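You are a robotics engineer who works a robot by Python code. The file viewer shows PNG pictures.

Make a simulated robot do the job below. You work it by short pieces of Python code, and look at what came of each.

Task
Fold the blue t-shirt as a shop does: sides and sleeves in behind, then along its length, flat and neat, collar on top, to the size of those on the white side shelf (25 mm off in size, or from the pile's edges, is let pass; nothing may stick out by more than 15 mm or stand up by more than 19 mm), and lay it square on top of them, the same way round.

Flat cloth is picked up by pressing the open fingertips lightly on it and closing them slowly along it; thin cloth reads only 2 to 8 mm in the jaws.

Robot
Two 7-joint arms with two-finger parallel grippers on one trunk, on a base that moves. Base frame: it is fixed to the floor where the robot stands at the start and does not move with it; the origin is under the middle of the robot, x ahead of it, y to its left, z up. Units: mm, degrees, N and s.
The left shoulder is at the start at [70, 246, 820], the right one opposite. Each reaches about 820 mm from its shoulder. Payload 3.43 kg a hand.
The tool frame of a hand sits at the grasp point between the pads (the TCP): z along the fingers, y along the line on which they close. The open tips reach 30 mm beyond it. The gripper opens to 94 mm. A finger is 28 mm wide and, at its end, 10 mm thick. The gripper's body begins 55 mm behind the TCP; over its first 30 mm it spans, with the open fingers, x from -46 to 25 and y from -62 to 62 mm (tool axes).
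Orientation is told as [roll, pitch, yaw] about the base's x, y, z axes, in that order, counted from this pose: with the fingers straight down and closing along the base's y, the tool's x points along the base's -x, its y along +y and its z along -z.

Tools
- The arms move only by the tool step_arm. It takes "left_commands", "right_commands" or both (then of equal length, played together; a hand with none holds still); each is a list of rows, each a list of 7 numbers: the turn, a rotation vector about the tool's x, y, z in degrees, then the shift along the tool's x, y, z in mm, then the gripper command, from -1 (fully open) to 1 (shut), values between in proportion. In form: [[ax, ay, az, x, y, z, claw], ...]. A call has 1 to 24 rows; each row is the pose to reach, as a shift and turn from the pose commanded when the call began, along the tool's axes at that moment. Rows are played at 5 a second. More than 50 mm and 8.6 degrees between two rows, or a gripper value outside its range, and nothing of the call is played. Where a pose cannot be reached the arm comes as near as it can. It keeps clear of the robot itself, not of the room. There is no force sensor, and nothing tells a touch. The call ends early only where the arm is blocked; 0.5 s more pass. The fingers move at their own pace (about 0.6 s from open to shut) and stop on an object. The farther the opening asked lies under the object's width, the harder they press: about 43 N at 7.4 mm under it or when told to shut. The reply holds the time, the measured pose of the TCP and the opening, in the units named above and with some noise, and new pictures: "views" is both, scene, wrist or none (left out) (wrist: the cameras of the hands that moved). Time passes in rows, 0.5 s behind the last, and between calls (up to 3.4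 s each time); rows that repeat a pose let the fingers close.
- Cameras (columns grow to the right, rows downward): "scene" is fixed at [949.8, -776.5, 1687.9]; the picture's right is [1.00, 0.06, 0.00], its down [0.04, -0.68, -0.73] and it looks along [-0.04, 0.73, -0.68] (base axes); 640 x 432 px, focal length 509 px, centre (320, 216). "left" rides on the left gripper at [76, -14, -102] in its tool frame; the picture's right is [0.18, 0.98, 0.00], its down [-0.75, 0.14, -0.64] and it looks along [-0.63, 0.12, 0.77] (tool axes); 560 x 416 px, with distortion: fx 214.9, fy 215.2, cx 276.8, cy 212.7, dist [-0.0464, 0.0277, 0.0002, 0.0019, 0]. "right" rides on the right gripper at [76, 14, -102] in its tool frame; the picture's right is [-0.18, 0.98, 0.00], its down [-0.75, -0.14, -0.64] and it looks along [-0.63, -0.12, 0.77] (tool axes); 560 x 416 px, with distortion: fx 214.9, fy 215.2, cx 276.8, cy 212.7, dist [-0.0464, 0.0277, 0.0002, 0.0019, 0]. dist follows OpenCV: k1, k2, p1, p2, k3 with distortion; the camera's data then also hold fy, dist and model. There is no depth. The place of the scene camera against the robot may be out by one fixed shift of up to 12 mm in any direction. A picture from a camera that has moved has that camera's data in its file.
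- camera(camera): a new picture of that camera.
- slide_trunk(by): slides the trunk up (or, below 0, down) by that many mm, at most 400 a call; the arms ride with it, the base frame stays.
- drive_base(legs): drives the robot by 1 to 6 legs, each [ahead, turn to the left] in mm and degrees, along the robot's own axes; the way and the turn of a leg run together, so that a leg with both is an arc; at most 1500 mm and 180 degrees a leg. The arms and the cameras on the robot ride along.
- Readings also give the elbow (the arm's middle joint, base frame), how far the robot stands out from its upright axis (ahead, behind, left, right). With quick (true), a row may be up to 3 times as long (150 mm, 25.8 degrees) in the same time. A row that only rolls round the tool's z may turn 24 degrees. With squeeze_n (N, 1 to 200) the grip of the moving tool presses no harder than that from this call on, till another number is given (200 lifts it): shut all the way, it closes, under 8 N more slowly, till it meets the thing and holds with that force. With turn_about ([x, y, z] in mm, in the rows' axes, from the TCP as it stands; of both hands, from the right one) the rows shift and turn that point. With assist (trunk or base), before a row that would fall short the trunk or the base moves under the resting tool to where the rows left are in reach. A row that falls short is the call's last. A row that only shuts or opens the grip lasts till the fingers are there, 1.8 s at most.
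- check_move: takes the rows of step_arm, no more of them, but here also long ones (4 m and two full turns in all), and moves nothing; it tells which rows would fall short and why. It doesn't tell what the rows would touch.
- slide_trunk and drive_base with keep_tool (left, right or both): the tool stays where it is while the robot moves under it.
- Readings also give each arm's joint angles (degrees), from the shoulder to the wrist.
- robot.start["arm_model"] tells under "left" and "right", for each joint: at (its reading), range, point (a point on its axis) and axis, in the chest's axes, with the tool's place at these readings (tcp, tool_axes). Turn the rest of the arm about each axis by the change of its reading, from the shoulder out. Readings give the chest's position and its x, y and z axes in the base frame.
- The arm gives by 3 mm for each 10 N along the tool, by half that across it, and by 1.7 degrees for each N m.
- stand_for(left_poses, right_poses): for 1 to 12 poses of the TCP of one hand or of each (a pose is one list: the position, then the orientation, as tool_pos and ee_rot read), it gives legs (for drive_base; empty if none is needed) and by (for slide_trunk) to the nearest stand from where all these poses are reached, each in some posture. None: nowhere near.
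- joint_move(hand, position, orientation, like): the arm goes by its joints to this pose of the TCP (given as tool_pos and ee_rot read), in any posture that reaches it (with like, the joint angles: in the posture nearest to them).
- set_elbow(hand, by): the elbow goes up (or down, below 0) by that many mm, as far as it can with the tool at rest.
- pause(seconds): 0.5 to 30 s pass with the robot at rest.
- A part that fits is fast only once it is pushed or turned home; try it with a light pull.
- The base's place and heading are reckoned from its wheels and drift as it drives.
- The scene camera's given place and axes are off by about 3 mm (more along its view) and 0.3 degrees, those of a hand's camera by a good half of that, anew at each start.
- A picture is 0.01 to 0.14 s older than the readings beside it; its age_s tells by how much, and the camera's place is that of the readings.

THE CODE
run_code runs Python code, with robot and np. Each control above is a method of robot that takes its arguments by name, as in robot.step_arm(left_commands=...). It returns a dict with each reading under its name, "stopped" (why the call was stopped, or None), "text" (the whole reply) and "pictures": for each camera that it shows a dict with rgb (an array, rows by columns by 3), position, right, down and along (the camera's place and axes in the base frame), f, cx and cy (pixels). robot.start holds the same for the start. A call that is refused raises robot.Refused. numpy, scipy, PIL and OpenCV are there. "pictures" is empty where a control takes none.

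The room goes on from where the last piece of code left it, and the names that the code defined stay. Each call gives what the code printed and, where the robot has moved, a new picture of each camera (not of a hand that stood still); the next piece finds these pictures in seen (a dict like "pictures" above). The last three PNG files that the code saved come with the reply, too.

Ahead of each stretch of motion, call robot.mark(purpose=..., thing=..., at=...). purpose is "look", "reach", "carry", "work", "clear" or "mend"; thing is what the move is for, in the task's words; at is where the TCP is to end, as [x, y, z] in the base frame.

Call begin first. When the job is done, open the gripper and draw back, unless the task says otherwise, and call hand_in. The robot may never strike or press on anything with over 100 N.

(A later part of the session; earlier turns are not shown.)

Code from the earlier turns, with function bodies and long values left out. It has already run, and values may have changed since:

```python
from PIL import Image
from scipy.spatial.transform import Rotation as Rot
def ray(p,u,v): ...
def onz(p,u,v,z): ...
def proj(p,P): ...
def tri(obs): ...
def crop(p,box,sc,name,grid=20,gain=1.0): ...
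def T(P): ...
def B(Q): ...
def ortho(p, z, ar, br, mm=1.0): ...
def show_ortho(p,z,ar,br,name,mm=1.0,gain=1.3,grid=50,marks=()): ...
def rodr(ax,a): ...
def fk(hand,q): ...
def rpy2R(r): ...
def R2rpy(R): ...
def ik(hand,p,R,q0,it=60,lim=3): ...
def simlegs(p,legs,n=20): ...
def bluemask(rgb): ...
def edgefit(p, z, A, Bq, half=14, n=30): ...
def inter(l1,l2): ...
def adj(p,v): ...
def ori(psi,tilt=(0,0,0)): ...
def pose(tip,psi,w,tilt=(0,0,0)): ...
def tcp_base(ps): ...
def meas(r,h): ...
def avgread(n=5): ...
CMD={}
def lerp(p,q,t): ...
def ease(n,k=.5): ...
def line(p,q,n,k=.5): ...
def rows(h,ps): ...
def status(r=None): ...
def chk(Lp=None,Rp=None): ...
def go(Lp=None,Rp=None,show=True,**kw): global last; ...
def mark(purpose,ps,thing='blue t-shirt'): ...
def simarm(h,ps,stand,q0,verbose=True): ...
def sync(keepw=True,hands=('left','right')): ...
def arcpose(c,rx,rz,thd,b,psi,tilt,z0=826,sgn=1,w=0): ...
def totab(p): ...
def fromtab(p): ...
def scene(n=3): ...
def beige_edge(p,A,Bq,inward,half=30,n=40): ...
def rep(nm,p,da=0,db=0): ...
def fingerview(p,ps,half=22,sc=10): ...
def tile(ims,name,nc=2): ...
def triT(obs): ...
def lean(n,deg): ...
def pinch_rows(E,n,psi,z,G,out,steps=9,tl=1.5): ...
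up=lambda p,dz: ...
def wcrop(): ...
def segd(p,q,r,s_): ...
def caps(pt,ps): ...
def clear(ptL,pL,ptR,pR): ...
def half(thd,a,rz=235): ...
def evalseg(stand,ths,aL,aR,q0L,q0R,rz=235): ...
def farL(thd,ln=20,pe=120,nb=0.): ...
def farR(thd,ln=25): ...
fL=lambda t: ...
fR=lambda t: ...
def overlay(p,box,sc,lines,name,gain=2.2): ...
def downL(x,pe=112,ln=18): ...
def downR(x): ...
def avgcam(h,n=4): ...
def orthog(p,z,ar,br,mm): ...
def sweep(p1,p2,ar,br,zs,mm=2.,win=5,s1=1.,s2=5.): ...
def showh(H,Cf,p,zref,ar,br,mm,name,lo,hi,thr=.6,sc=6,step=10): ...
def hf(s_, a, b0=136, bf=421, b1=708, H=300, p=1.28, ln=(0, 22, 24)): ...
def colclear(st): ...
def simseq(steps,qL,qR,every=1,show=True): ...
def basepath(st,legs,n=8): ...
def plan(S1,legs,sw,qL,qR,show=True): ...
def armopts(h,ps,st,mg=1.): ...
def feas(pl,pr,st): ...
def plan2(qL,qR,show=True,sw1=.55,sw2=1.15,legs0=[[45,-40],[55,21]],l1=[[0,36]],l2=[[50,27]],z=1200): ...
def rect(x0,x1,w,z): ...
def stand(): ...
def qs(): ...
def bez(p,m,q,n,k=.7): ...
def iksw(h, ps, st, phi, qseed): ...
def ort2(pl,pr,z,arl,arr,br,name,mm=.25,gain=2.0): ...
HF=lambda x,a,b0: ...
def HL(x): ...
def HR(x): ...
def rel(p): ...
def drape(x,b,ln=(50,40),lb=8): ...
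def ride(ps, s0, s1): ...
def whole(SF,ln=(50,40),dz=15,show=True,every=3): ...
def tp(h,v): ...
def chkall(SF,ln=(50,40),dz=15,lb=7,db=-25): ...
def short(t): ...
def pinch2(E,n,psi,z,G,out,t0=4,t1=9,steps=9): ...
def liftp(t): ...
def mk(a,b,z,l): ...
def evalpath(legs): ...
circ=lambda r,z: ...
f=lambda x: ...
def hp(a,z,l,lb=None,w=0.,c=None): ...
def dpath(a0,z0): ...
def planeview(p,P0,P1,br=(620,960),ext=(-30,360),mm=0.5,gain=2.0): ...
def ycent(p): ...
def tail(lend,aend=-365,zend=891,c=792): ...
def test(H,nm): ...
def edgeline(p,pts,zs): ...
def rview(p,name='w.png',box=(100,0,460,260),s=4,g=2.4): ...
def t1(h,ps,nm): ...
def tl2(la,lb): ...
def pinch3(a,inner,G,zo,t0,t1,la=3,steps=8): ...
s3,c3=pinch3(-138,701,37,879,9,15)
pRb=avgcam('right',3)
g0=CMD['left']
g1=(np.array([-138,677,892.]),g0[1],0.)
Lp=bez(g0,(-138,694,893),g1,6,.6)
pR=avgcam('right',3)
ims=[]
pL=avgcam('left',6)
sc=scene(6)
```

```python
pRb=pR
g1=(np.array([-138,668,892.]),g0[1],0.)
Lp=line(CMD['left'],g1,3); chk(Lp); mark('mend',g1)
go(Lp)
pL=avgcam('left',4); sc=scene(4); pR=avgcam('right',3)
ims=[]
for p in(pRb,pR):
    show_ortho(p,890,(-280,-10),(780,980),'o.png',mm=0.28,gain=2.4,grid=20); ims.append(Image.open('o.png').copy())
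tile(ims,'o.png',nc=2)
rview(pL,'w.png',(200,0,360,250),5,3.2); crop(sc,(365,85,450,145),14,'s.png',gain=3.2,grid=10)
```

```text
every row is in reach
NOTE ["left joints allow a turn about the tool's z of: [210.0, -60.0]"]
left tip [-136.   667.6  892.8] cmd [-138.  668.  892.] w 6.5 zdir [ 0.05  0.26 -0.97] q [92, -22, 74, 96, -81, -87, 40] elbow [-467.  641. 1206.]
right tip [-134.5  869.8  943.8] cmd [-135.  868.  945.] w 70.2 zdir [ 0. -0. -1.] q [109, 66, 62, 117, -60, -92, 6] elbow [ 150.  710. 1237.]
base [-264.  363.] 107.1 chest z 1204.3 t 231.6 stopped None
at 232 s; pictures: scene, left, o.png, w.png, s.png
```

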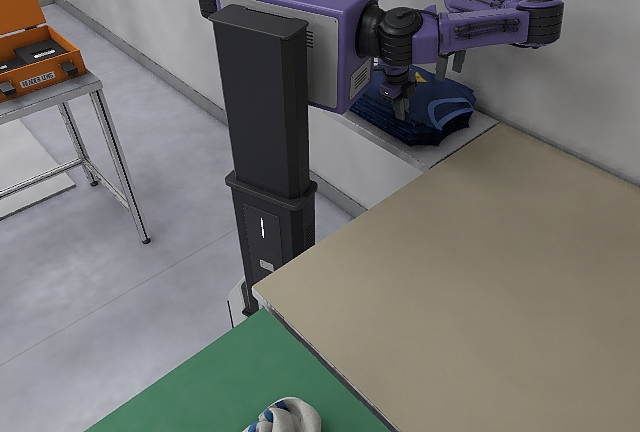

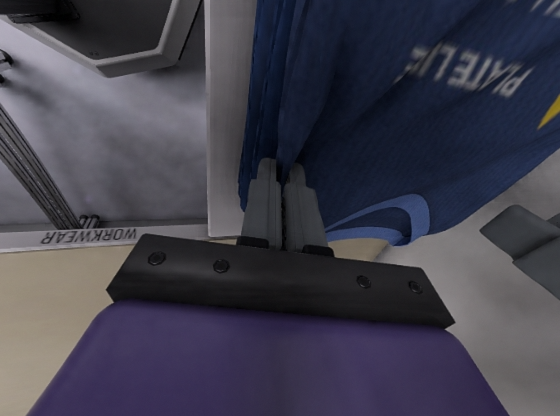

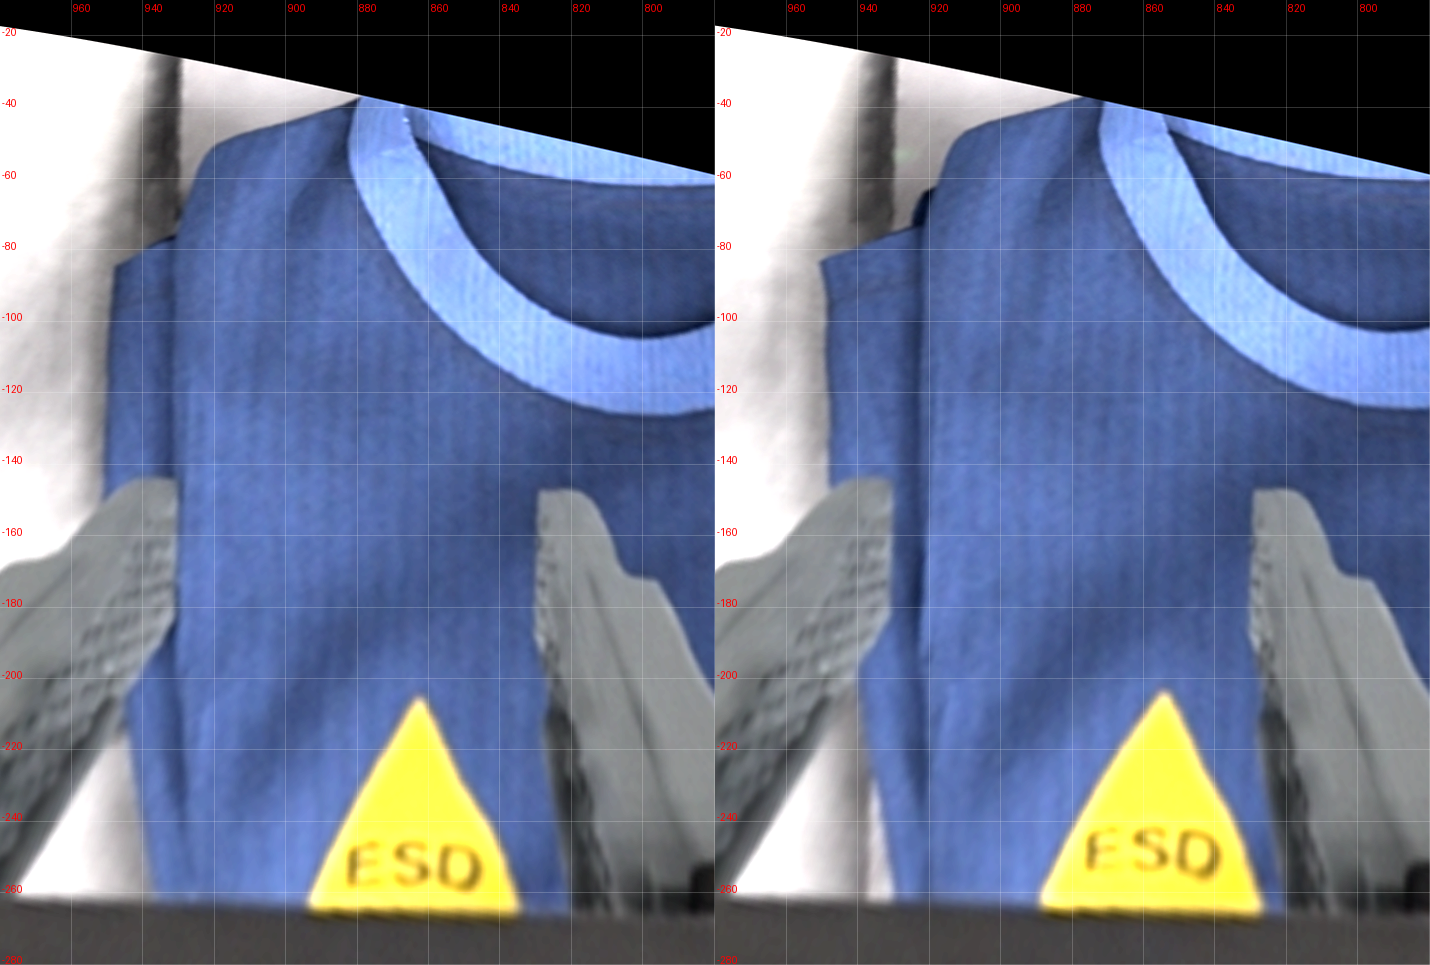

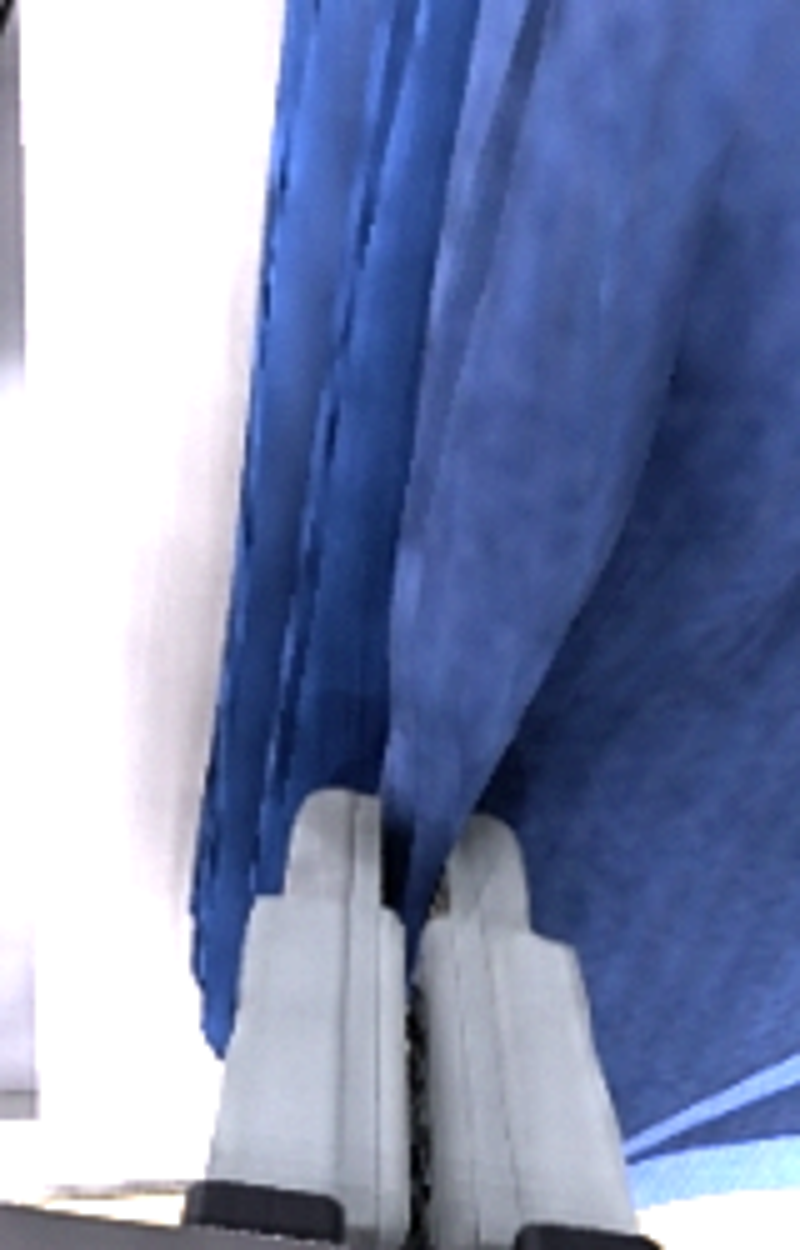

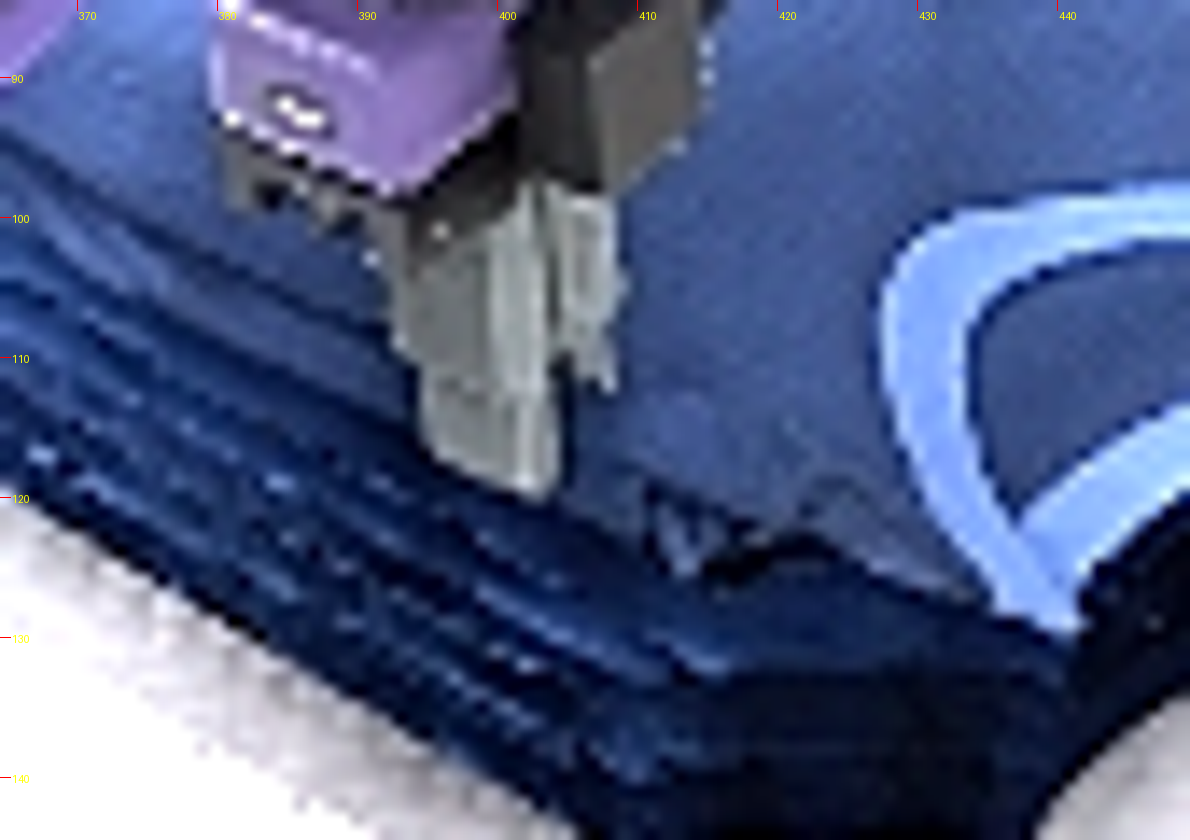

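```python
o,d=None,None
crop(pR,(130,0,260,200),6,'w.png',gain=2.8,grid=10)
ln=[[T(onz(pR,174,107,z)) for z in np.linspace(850,915,14)]]
print(np.round(ln[0])[::3])
overlay(sc,(425,60,495,125),16,ln,'s.png',gain=2.6)
overlay(pL,(380,130,560,270),7,ln,'t.png',gain=2.8)
```

```text
[[-90. 965. 850.]
 [-88. 958. 865.]
 [-86. 951. 880.]
 [-84. 943. 895.]
 [-82. 936. 910.]]
at 232 s; pictures: w.png, s.png, t.png
```

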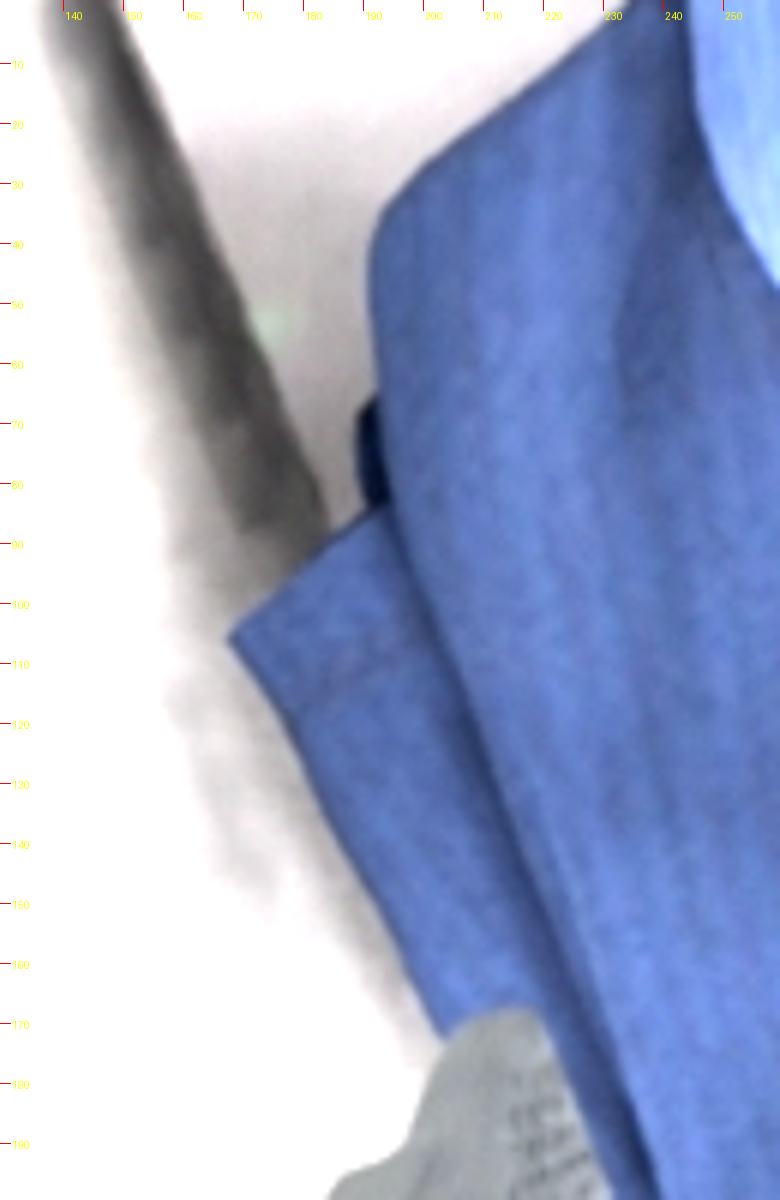

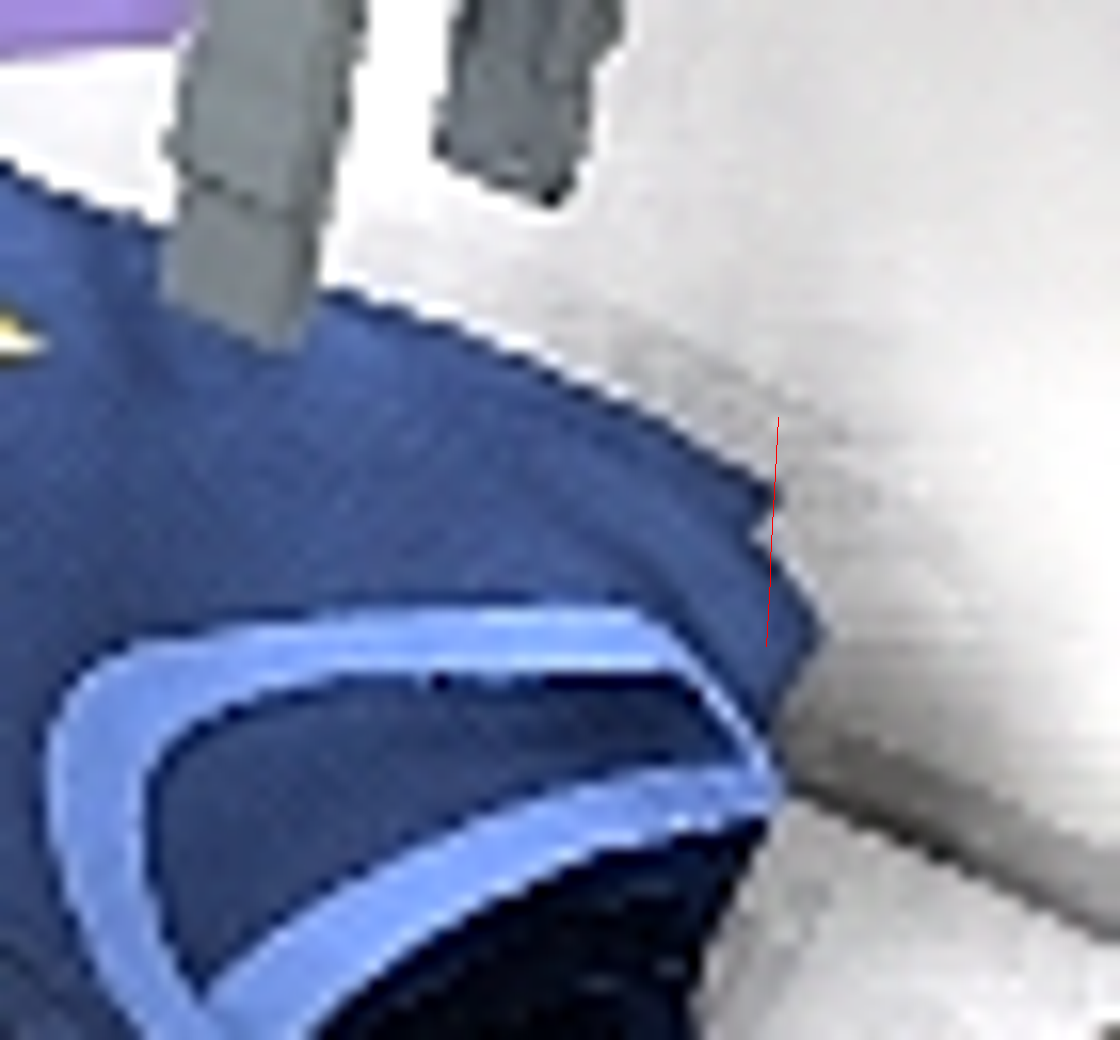

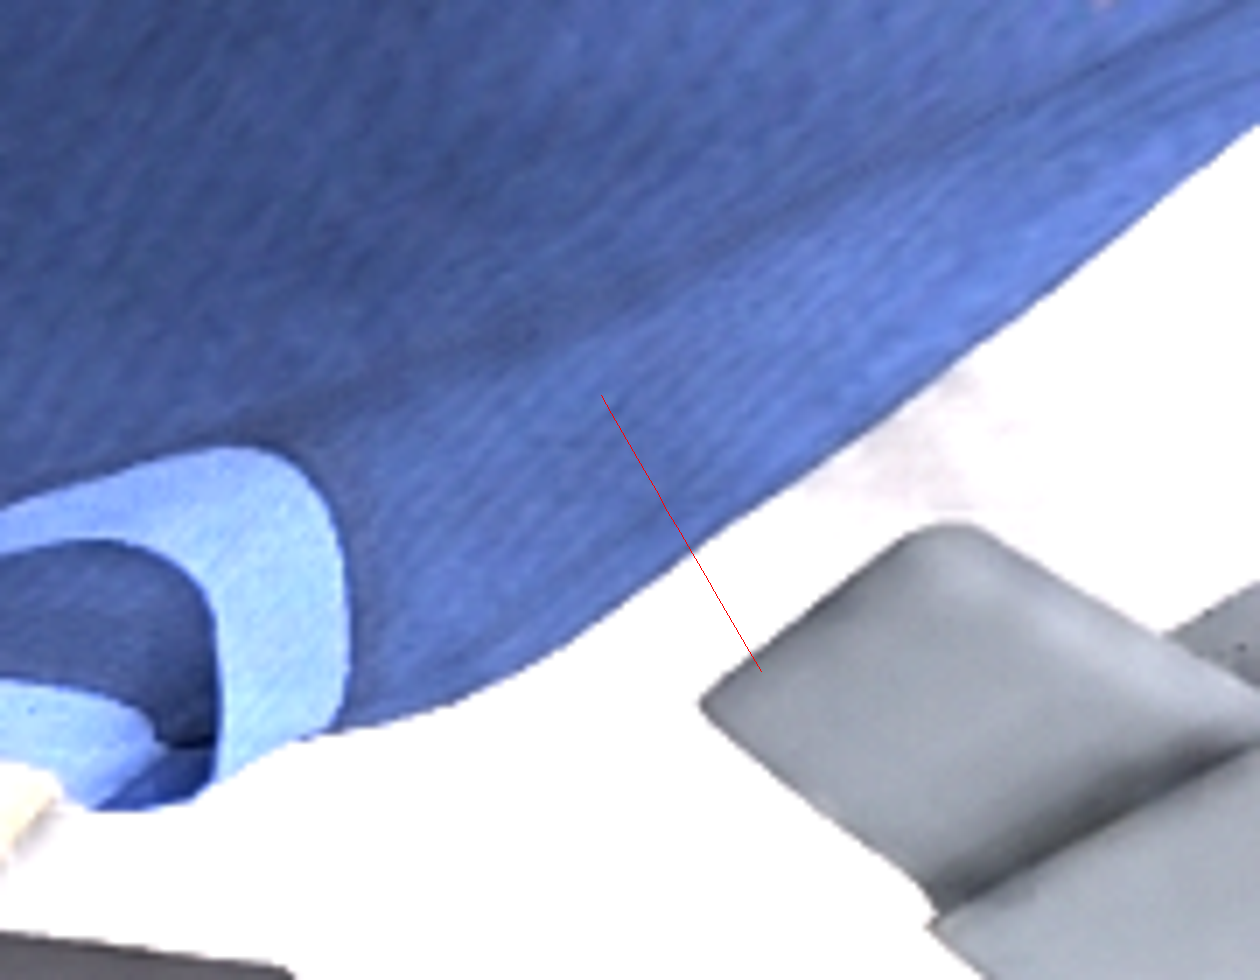

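```python
print('hem far corner',triT([(pR,167.5,105.5),(sc,473.5,90.7)]))
R15=CMD['left'][1]
Lp=[(np.array([-138,668,891.]),R15,12.),(np.array([-138,667,891.]),R15,20.),(np.array([-138,667,891.]),R15,20.)]
Lp+=[pose((-138,b,z),-1.5,20,tl2(la,lb)) for b,z,la,lb in((661,895,3,14),(653,901,4,12),(646,910,4,10),(642,922,5,8),(643,936,5,6),(648,948,5,4),(652,953,5,3))]
chk(Lp); mark('clear',Lp[-1])
go(Lp)
pL=avgcam('left',4); sc=scene(4); pR=avgcam('right',4)
ims=[]
show_ortho(pR,890,(-280,-10),(820,980),'o.png',mm=0.28,gain=2.4,grid=20); ims.append(Image.open('o.png').copy())
show_ortho(pL,890,(-280,-10),(610,770),'o.png',mm=0.28,gain=2.4,grid=20); ims.append(Image.open('o.png').copy())
tile(ims,'o.png',nc=2); print(T(pL['position']).round(0))
rview(pL,'w.png',(180,0,520,260),4,2.6); crop(sc,(345,50,490,155),9,'s.png',gain=2.6,grid=10)
```

```text
hem far corner (array([-83.7, 948.9, 891.4]), [1.2, 1.2])
every row is in reach
NOTE ["left joints allow a turn about the tool's z of: [220.0, -80.0]"]
left tip [-136.9  652.1  953.9] cmd [-138.  652.  953.] w 19.9 zdir [ 0.08  0.05 -1.  ] q [93, -18, 84, 96, -63, -93, 33] elbow [-489.  647. 1214.]
right tip [-134.5  869.7  943.9] cmd [-135.  868.  945.] w 70.2 zdir [ 0. -0. -1.] q [109, 66, 62, 117, -60, -92, 6] elbow [ 150.  710. 1237.]
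base [-264.  363.] 107.1 chest z 1203.8 t 234.2 stopped None
[-225.  632. 1079.]
at 234 s; pictures: scene, left, o.png, w.png, s.png
```

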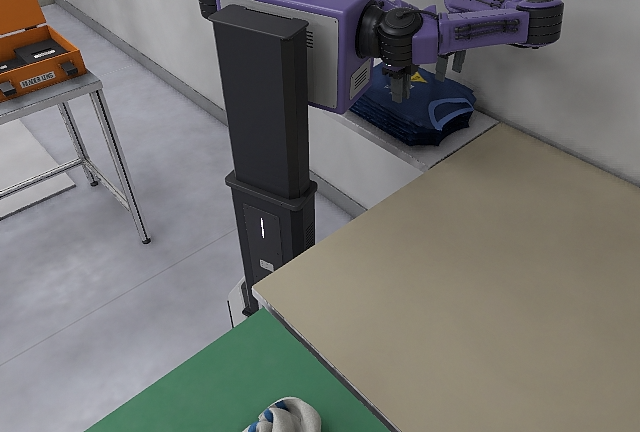

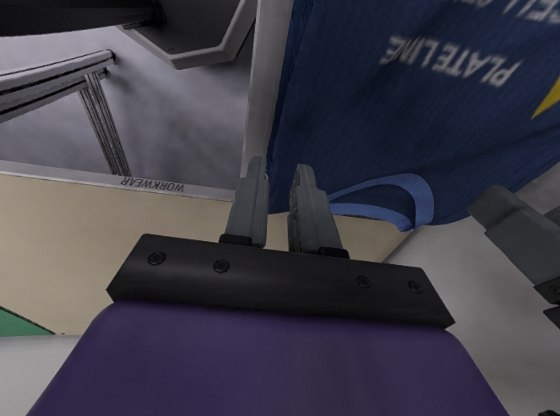

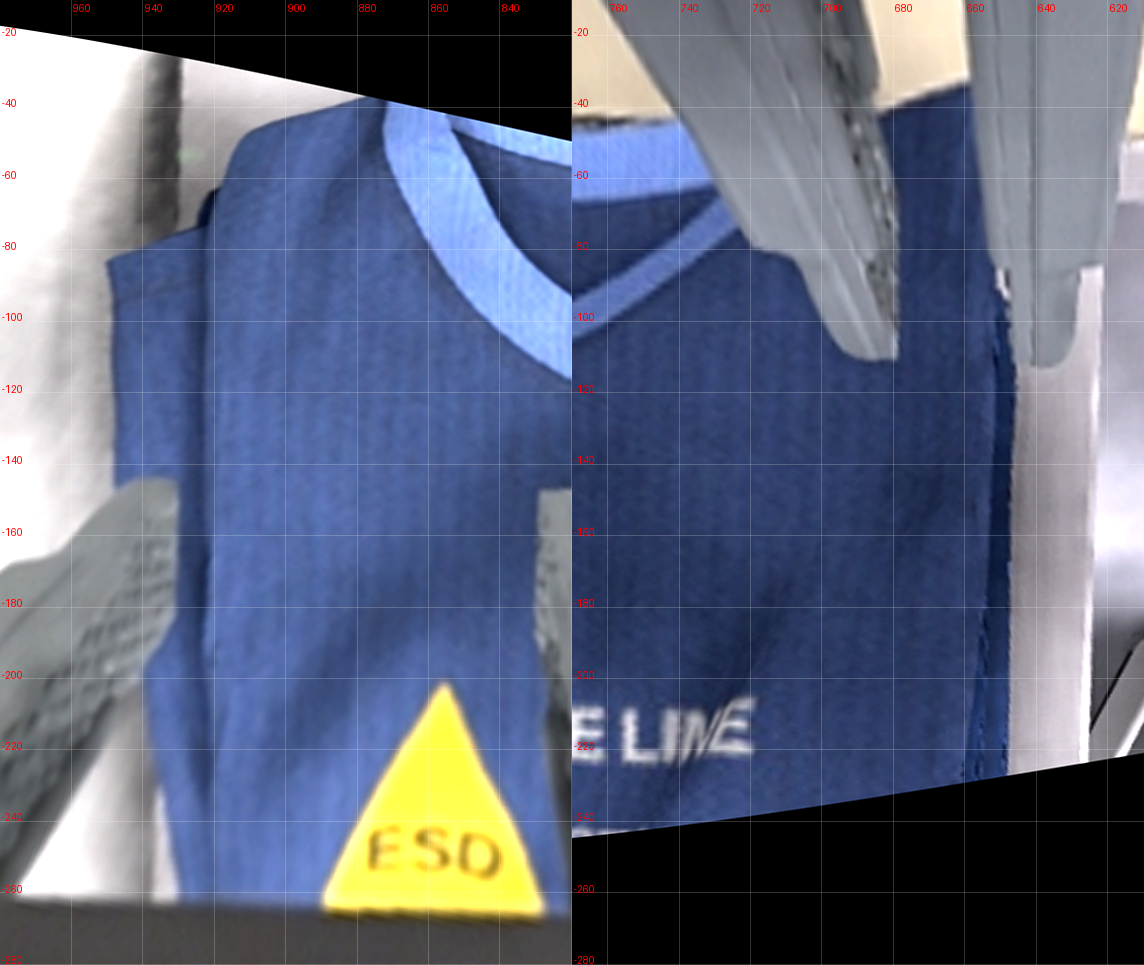

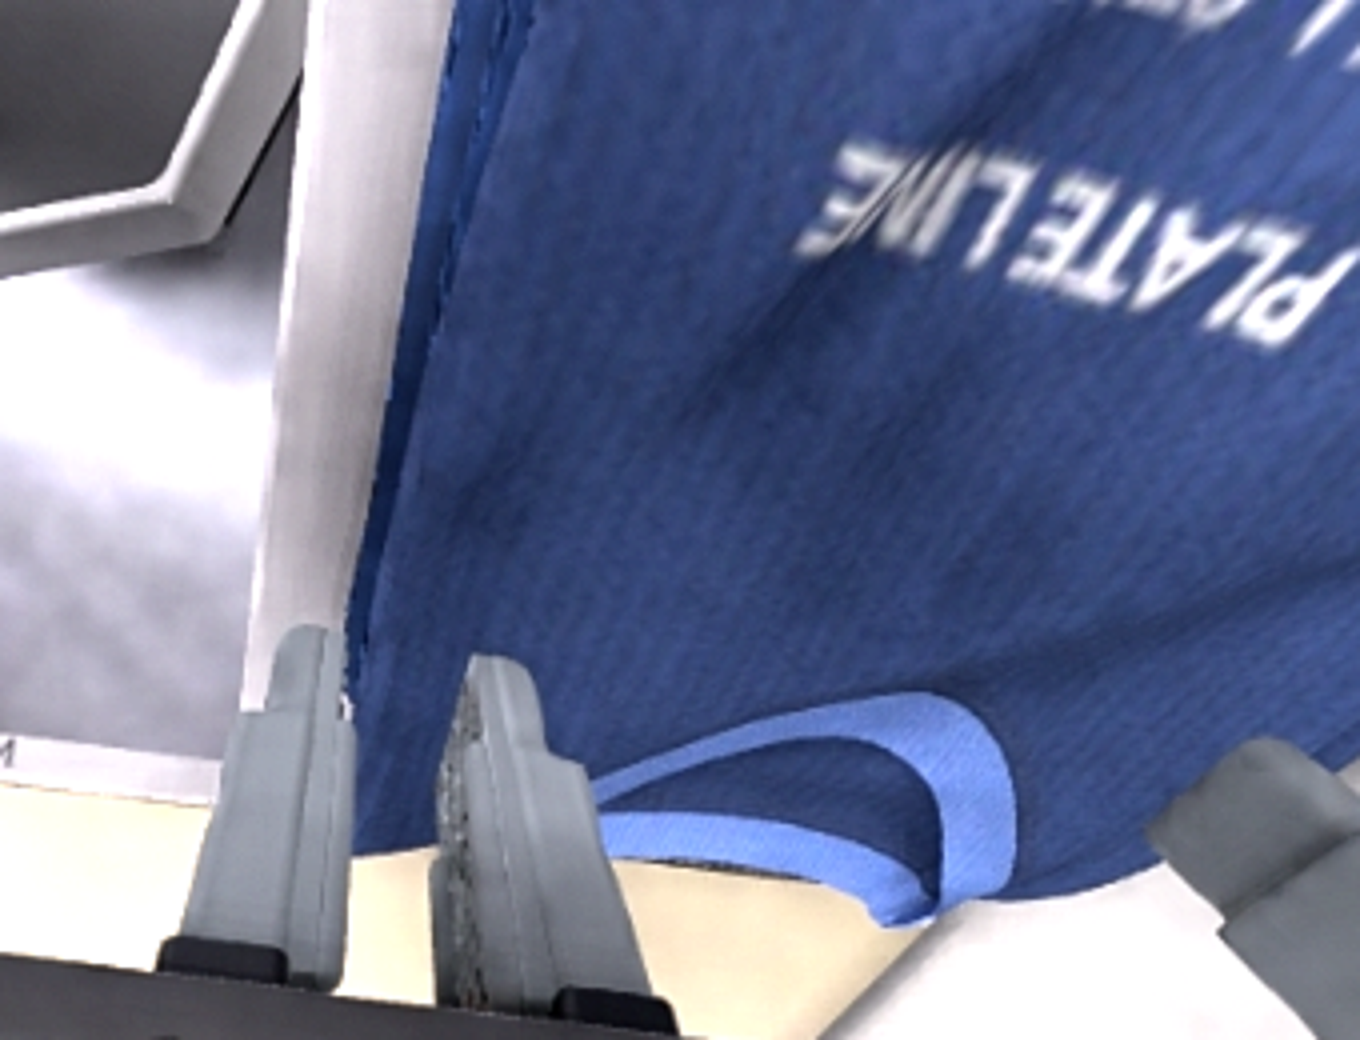

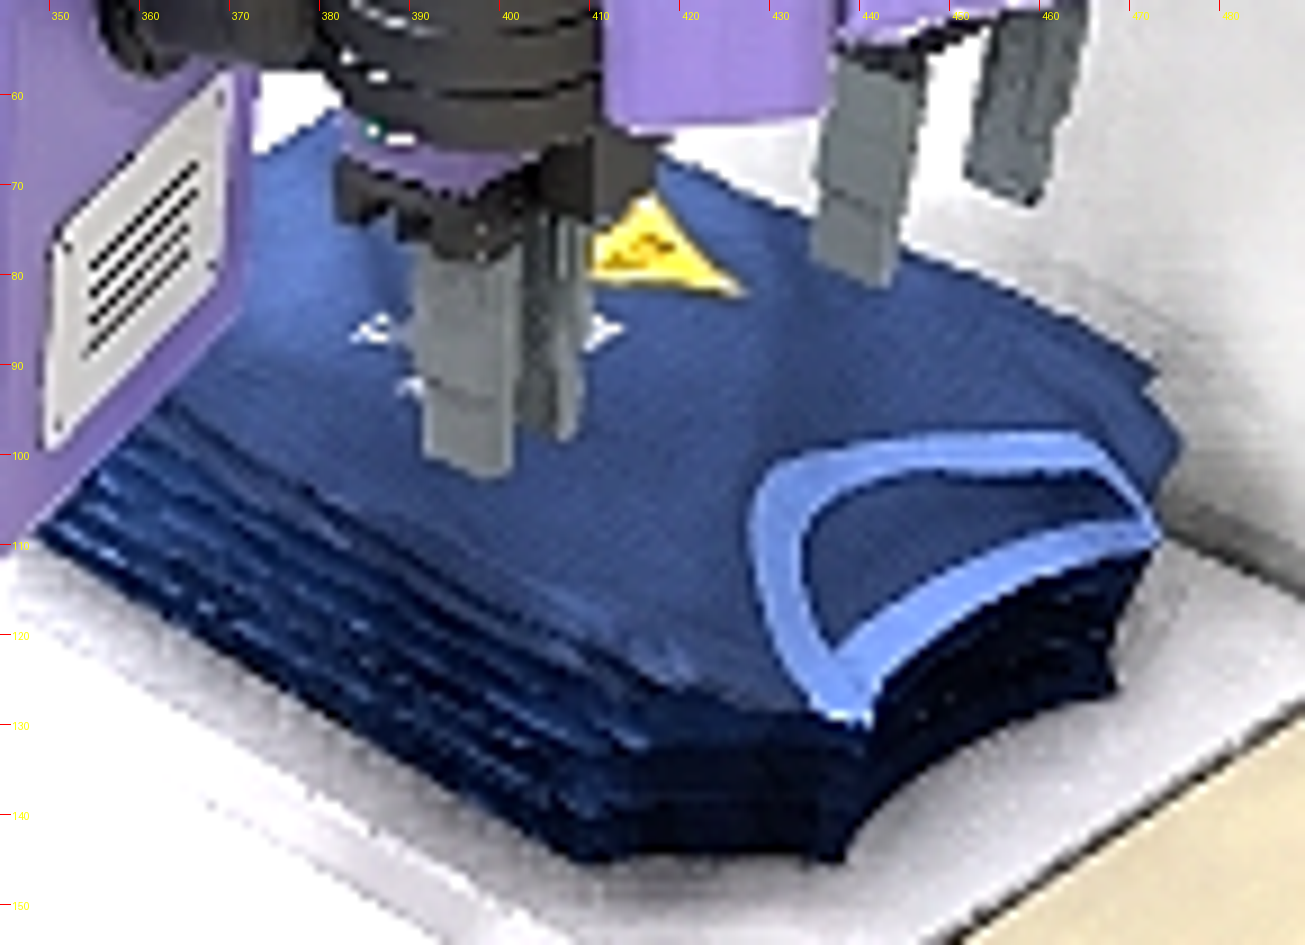

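```python
S2=stand()
def tl3(la,lb): return (Rot.from_rotvec(np.radians(lean((1,0),la)))*Rot.from_rotvec(np.radians(lean((0,-1),lb)))).as_rotvec(degrees=True)
PSI=88.5
Lpre=pose((-52,895,935),PSI,38,tl3(6,3)); Lp0=pose((-52,900,883),PSI,38,tl3(8,2)); Lp1=pose((-66,900,882),PSI,0,tl3(14,2))
Lhold=pose((-100,880,968),PSI,0,tl3(0,3)); Llay=pose((-62,914,892),PSI,0,tl3(20,4))
Rwait=pose((60,860,975),PSI,0,tl3(45,3)); Rin0=pose((-20,900,915),PSI,0,tl3(60,2)); Rin1=pose((-98,900,893),PSI,0,tl3(60,0)); Rin2=pose((-98,842,893),PSI,0,tl3(60,0))
def planchk(SF,verbose=False):
    m=lambda p:ride(p,SF,S2)
    Lq=line(CMD['left'],m(Lpre),6)+[m(Lp0),m(Lp1),m(Lhold),m(Lhold),m(Lhold),m(Lhold),m(Lhold),m(Lhold),m(Llay)]
    Rq=line(CMD['right'],m(Rwait),6)+[m(Rwait)]*3+[m(Rin0),m(Rin1),m(Rin2),m(up(Rin0,10)),m(Rwait),m(Rwait)]
    t=robot.check_move(left_commands=rows('left',Lq),right_commands=rows('right',Rq))['text']
    return t if verbose else short(t)
for legs in([[0,-22]],[[0,-30]],[[60,-25]],[[0,-25],[60,0]],[[0,-35],[60,0]],[[0,-30],[100,0]],[[0,-40],[100,10]]):
    e=simlegs(S2[:3],legs)[-1]; SF=(*e,S2[3]); print(legs,np.round(e),'col',round(colclear(SF)),planchk(SF))
```

```text
[[0, -22]] [-264.  363.   85.] col 157 l:5,6,7,8,9,15
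[[0, -30]] [-264.  363.   77.] col 166 l:7,8,15
[[60, -25]] [-269.  423.   82.] col 165 l:7,8,15
[[0, -25], [60, 0]] [-256.  423.   82.] col 152 l:8,15
[[0, -35], [60, 0]] [-246.  420.   72.] col 154 OK
[[0, -30], [100, 0]] [-242.  461.   77.] col 143 OK
[[0, -40], [100, 10]] [-233.  458.   77.] col 135 OK
at 234 s; pictures: scene
```

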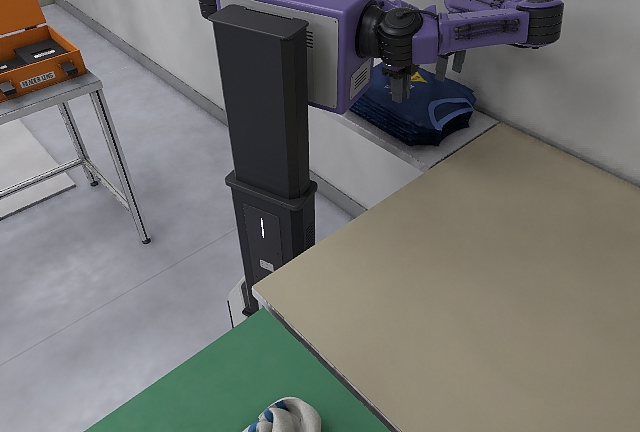

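```python
for legs in([[75,-37]],[[90,-38]],[[80,-41]]):
    e=simlegs(S2[:3],legs)[-1]; SF=(*e,S2[3]); print(legs,np.round(e),'col',round(colclear(SF)),planchk(SF))
legs=[[85,-39]]; P=basepath(S2,legs,8); SF=P[-1]
l0,r0=ride(CMD['left'],S2,SF),ride(CMD['right'],S2,SF)
steps=[(ride(CMD['left'],S2,s),ride(CMD['right'],S2,s),s) for s in P]
steps+=[(a,b,SF) for a,b in zip(line(l0,Lpre,6),line(r0,Rwait,6))]
steps+=[(a,b,SF) for a,b in zip([Lp0,Lp1,Lhold,Lhold,Lhold,Lhold,Lhold,Llay],[Rwait]*3+[Rin0,Rin1,Rin2,Rwait,Rwait])]
r,_,_=simseq(steps,*qs(),1)
```

```text
[[75, -37]] [-262.  437.   70.] col 167 OK
[[90, -38]] [-261.  452.   69.] col 150 OK
[[80, -41]] [-260.  442.   66.] col 153 OK
0 [-117.  651.  953.] [-267  374  102 1204] e0/0 d60 w30 c121 [93, -17, 84, 96, -64, -93, 33] [109, 66, 62, 117, -60, -92, 5]
1 [-95. 647. 953.] [-269  384   97 1204] e0/0 d60 w35 c136 [93, -17, 84, 96, -64, -93, 33] [109, 66, 62, 117, -60, -92, 5]
2 [-75. 642. 953.] [-270  395   92 1204] e0/0 d60 w45 c151 [93, -17, 84, 96, -64, -93, 33] [109, 66, 62, 117, -60, -92, 5]
3 [-54. 635. 953.] [-270  405   88 1204] e0/0 d60 w57 c160 [93, -17, 84, 96, -64, -93, 33] [109, 66, 62, 117, -60, -92, 5]
4 [-35. 627. 953.] [-269  416   83 1204] e0/0 d60 w73 c164 [93, -17, 84, 96, -64, -93, 33] [109, 66, 62, 117, -60, -92, 5]
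5 [-16. 617. 953.] [-267  426   78 1204] e0/0 d60 w91 c168 [93, -17, 84, 96, -64, -93, 33] [109, 66, 62, 117, -60, -92, 5]
6 [  2. 605. 953.] [-264  437   73 1204] e0/0 d60 w99 c171 [93, -17, 84, 96, -64, -93, 33] [109, 66, 62, 117, -60, -92, 5]
7 [ 19. 592. 953.] [-261  447   68 1204] e0/0 d60 w88 c153 [93, -17, 84, 96, -64, -93, 33] [109, 66, 62, 117, -60, -92, 5]
8 [ 10. 628. 951.] [-261  447   68 1204] e0/0 d88 w73 c153 [96, -13, 82, 98, -63, -91, 45] [109, 63, 63, 112, -53, -91, 7]
9 [ -2. 682. 948.] [-261  447   68 1204] e0/0 d74 w58 c153 [99, -8, 79, 99, -61, -89, 62] [107, 59, 63, 106, -44, -90, 10]
10 [-16. 743. 944.] [-261  447   68 1204] e0/0 d58 w48 c153 [103, -3, 74, 97, -58, -88, 79] [105, 56, 64, 99, -34, -87, 13]
11 [-31. 805. 940.] [-261  447   68 1204] e0/0 d46 w42 c153 [105, 0, 69, 92, -54, -87, 95] [103, 53, 65, 94, -25, -85, 17]
12 [-43. 858. 937.] [-261  447   68 1204] e0/0 d41 w39 c153 [106, 2, 65, 85, -49, -87, 107] [100, 52, 66, 90, -19, -81, 19]
13 [-52. 895. 935.] [-261  447   68 1204] e0/0 d44 w4 c153 [106, 2, 62, 79, -45, -87, 115] [98, 51, 67, 89, -15, -78, 21]
14 [-52. 900. 883.] [-261  447   68 1204] e0/0 d34 w-2 c153 [100, -1, 59, 73, -47, -86, 113] [98, 51, 67, 89, -15, -78, 21]
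15 [-66. 900. 882.] [-261  447   68 1204] e0/0 d28 w-2 c153 [100, -4, 57, 70, -43, -92, 114] [98, 51, 67, 89, -15, -78, 21]
16 [-100.  880.  968.] [-261  447   68 1204] e0/0 d102 w19 c153 [114, 16, 62, 99, -50, -80, 118] [98, 51, 67, 89, -15, -78, 21]
17 [-100.  880.  968.] [-261  447   68 1204] e0/0 d62 w-2 c153 [114, 16, 62, 99, -50, -80, 118] [81, 37, 73, 74, -3, -75, 8]
18 [-100.  880.  968.] [-261  447   68 1204] e0/0 d22 w-5 c153 [114, 16, 62, 99, -50, -80, 118] [79, 30, 72, 76, -7, -66, 8]
19 [-100.  880.  968.] [-261  447   68 1204] e0/0 d24 w19 c153 [114, 16, 62, 99, -50, -80, 118] [81, 40, 69, 92, -12, -58, 7]
20 [-100.  880.  968.] [-261  447   68 1204] e0/0 d102 w19 c153 [114, 16, 62, 99, -50, -80, 118] [100, 51, 64, 89, -13, -77, 20]
21 [-62. 914. 892.] [-261  447   68 1204] e0/0 d10 w-13 c153 [99, -10, 55, 60, -37, -100, 113] [100, 51, 64, 89, -13, -77, 20]
at 234 s; pictures: scene
```

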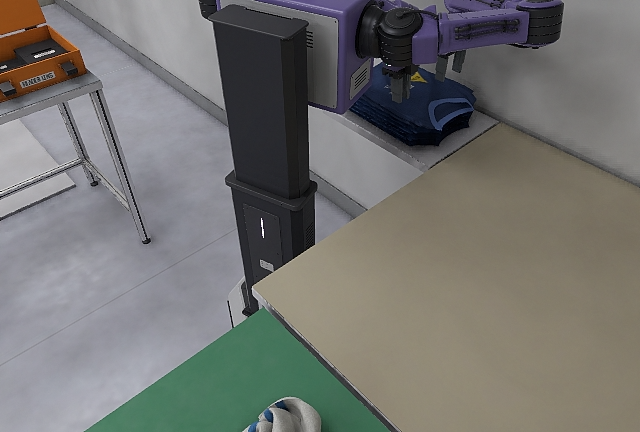

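```python
pR_old,pL_old=pR,pL
Lpre=pose((-52,880,945),PSI,38,tl3(6,4)); Rwait=pose((75,865,965),PSI,0,tl3(48,4))
mark('mend',Lpre)
last=robot.drive_base(legs=[[85,-39]]); print(last['stopped']); sync(); status()
Lp=bez(CMD['left'],(-25,760,975),Lpre,14); Rp=bez(CMD['right'],(110,830,965),Rwait,14)
r=robot.check_move(left_commands=rows('left',Lp),right_commands=rows('right',Rp)); print(r['text'])
if r['text'].startswith('every') and last['stopped'] is None:
    go(Lp,Rp)
pL=avgcam('left',4); sc=scene(3); pR=avgcam('right',4)
tile([Image.fromarray(np.clip(p['rgb']*2.2,0,255).astype(np.uint8)).crop((100,0,520,280)).resize((945,630),Image.BICUBIC) for p in (pL,pR)],'w.png')
ims=[]
for p in(pR_old,pL,pR):
    show_ortho(p,890,(-220,10),(810,980),'o.png',mm=0.3,gain=2.4,grid=20); ims.append(Image.open('o.png').copy())
tile(ims,'o.png',nc=3); print(T(pL['position']).round(0),T(pR['position']).round(0))
```

```text
None
left tip [ 16.2 595.9 953.9] cmd [ 16.2 595.9 953.9] w 19.9 zdir [ 0.1  -0.02 -1.  ] q [93, -18, 84, 96, -63, -93, 33] elbow [-265.  813. 1215.]
right tip [152.1 767.8 944.1] cmd [152.1 767.8 944.1] w 70.2 zdir [ 0. -0. -1.] q [110, 66, 62, 117, -60, -92, 6] elbow [ 282.  464. 1238.]
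base [-262.  450.] 68.9 chest z 1204.0 t 236.6 stopped None
every row is in reach
Traceback (most recent call last):
  File "code134", line 8, in <module>
    go(Lp,Rp)
    ~~^^^^^^^
  File "code13", line 47, in go
    last=robot.step_arm(**kw)
Refused: row 4 steps farther than a row can; nothing moved
at 237 s; pictures: scene, right, left
```

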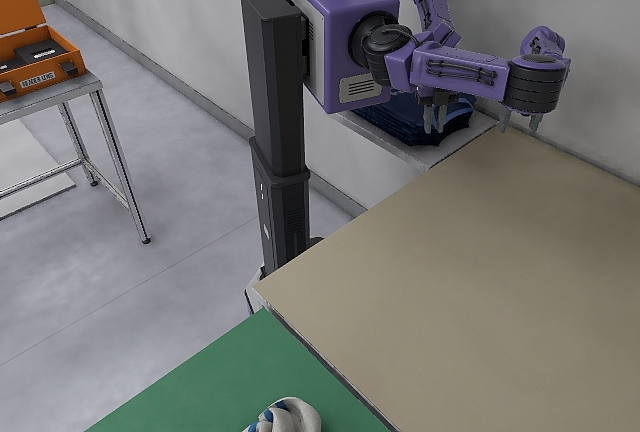

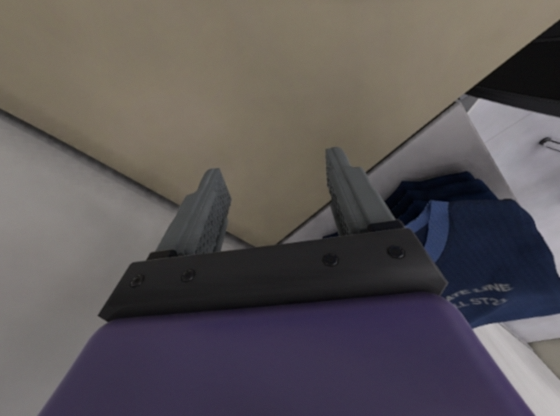

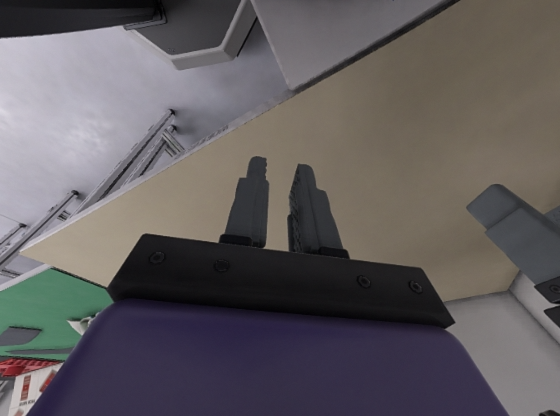

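```python
Lp=bez(CMD['left'],(-25,760,975),Lpre,21,.5); Rp=bez(CMD['right'],(110,830,965),Rwait,21,.5)
r=robot.check_move(left_commands=rows('left',Lp),right_commands=rows('right',Rp)); print(r['text'])
if r['text'].startswith('every'):
    go(Lp,Rp)
pL=avgcam('left',4); sc=scene(3); pR=avgcam('right',4)
tile([Image.fromarray(np.clip(p['rgb']*2.2,0,255).astype(np.uint8)).crop((100,0,520,280)).resize((945,630),Image.BICUBIC) for p in (pL,pR)],'w.png')
ims=[]
for p in(pR_old,pL,pR):
    show_ortho(p,890,(-220,10),(810,980),'o.png',mm=0.3,gain=2.4,grid=20); ims.append(Image.open('o.png').copy())
tile(ims,'o.png',nc=3); print(T(pL['position']).round(0),T(pR['position']).round(0))
```

```text
every row is in reach
NOTE ["left joints allow a turn about the tool's z of: [320.0, -70.0]", "right joints allow a turn about the tool's z of: [190.0, -220.0]"]
left tip [-51.8 880.1 946. ] cmd [-52. 880. 945.] w 38.0 zdir [-0.11  0.07 -0.99] q [109, 0, 62, 82, -44, -87, 118] elbow [-340.  854. 1286.]
right tip [ 75.5 865.  964.2] cmd [ 75. 865. 965.] w 0.0 zdir [-0.74  0.07 -0.67] q [97, 54, 66, 86, -11, -79, 16] elbow [ 263.  530. 1214.]
base [-262.  450.] 69.0 chest z 1204.9 t 241.2 stopped None
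[ -26.  795. 1072.] [ 159.  780. 1062.]
at 241 s; pictures: scene, right, left, w.png, o.png
```

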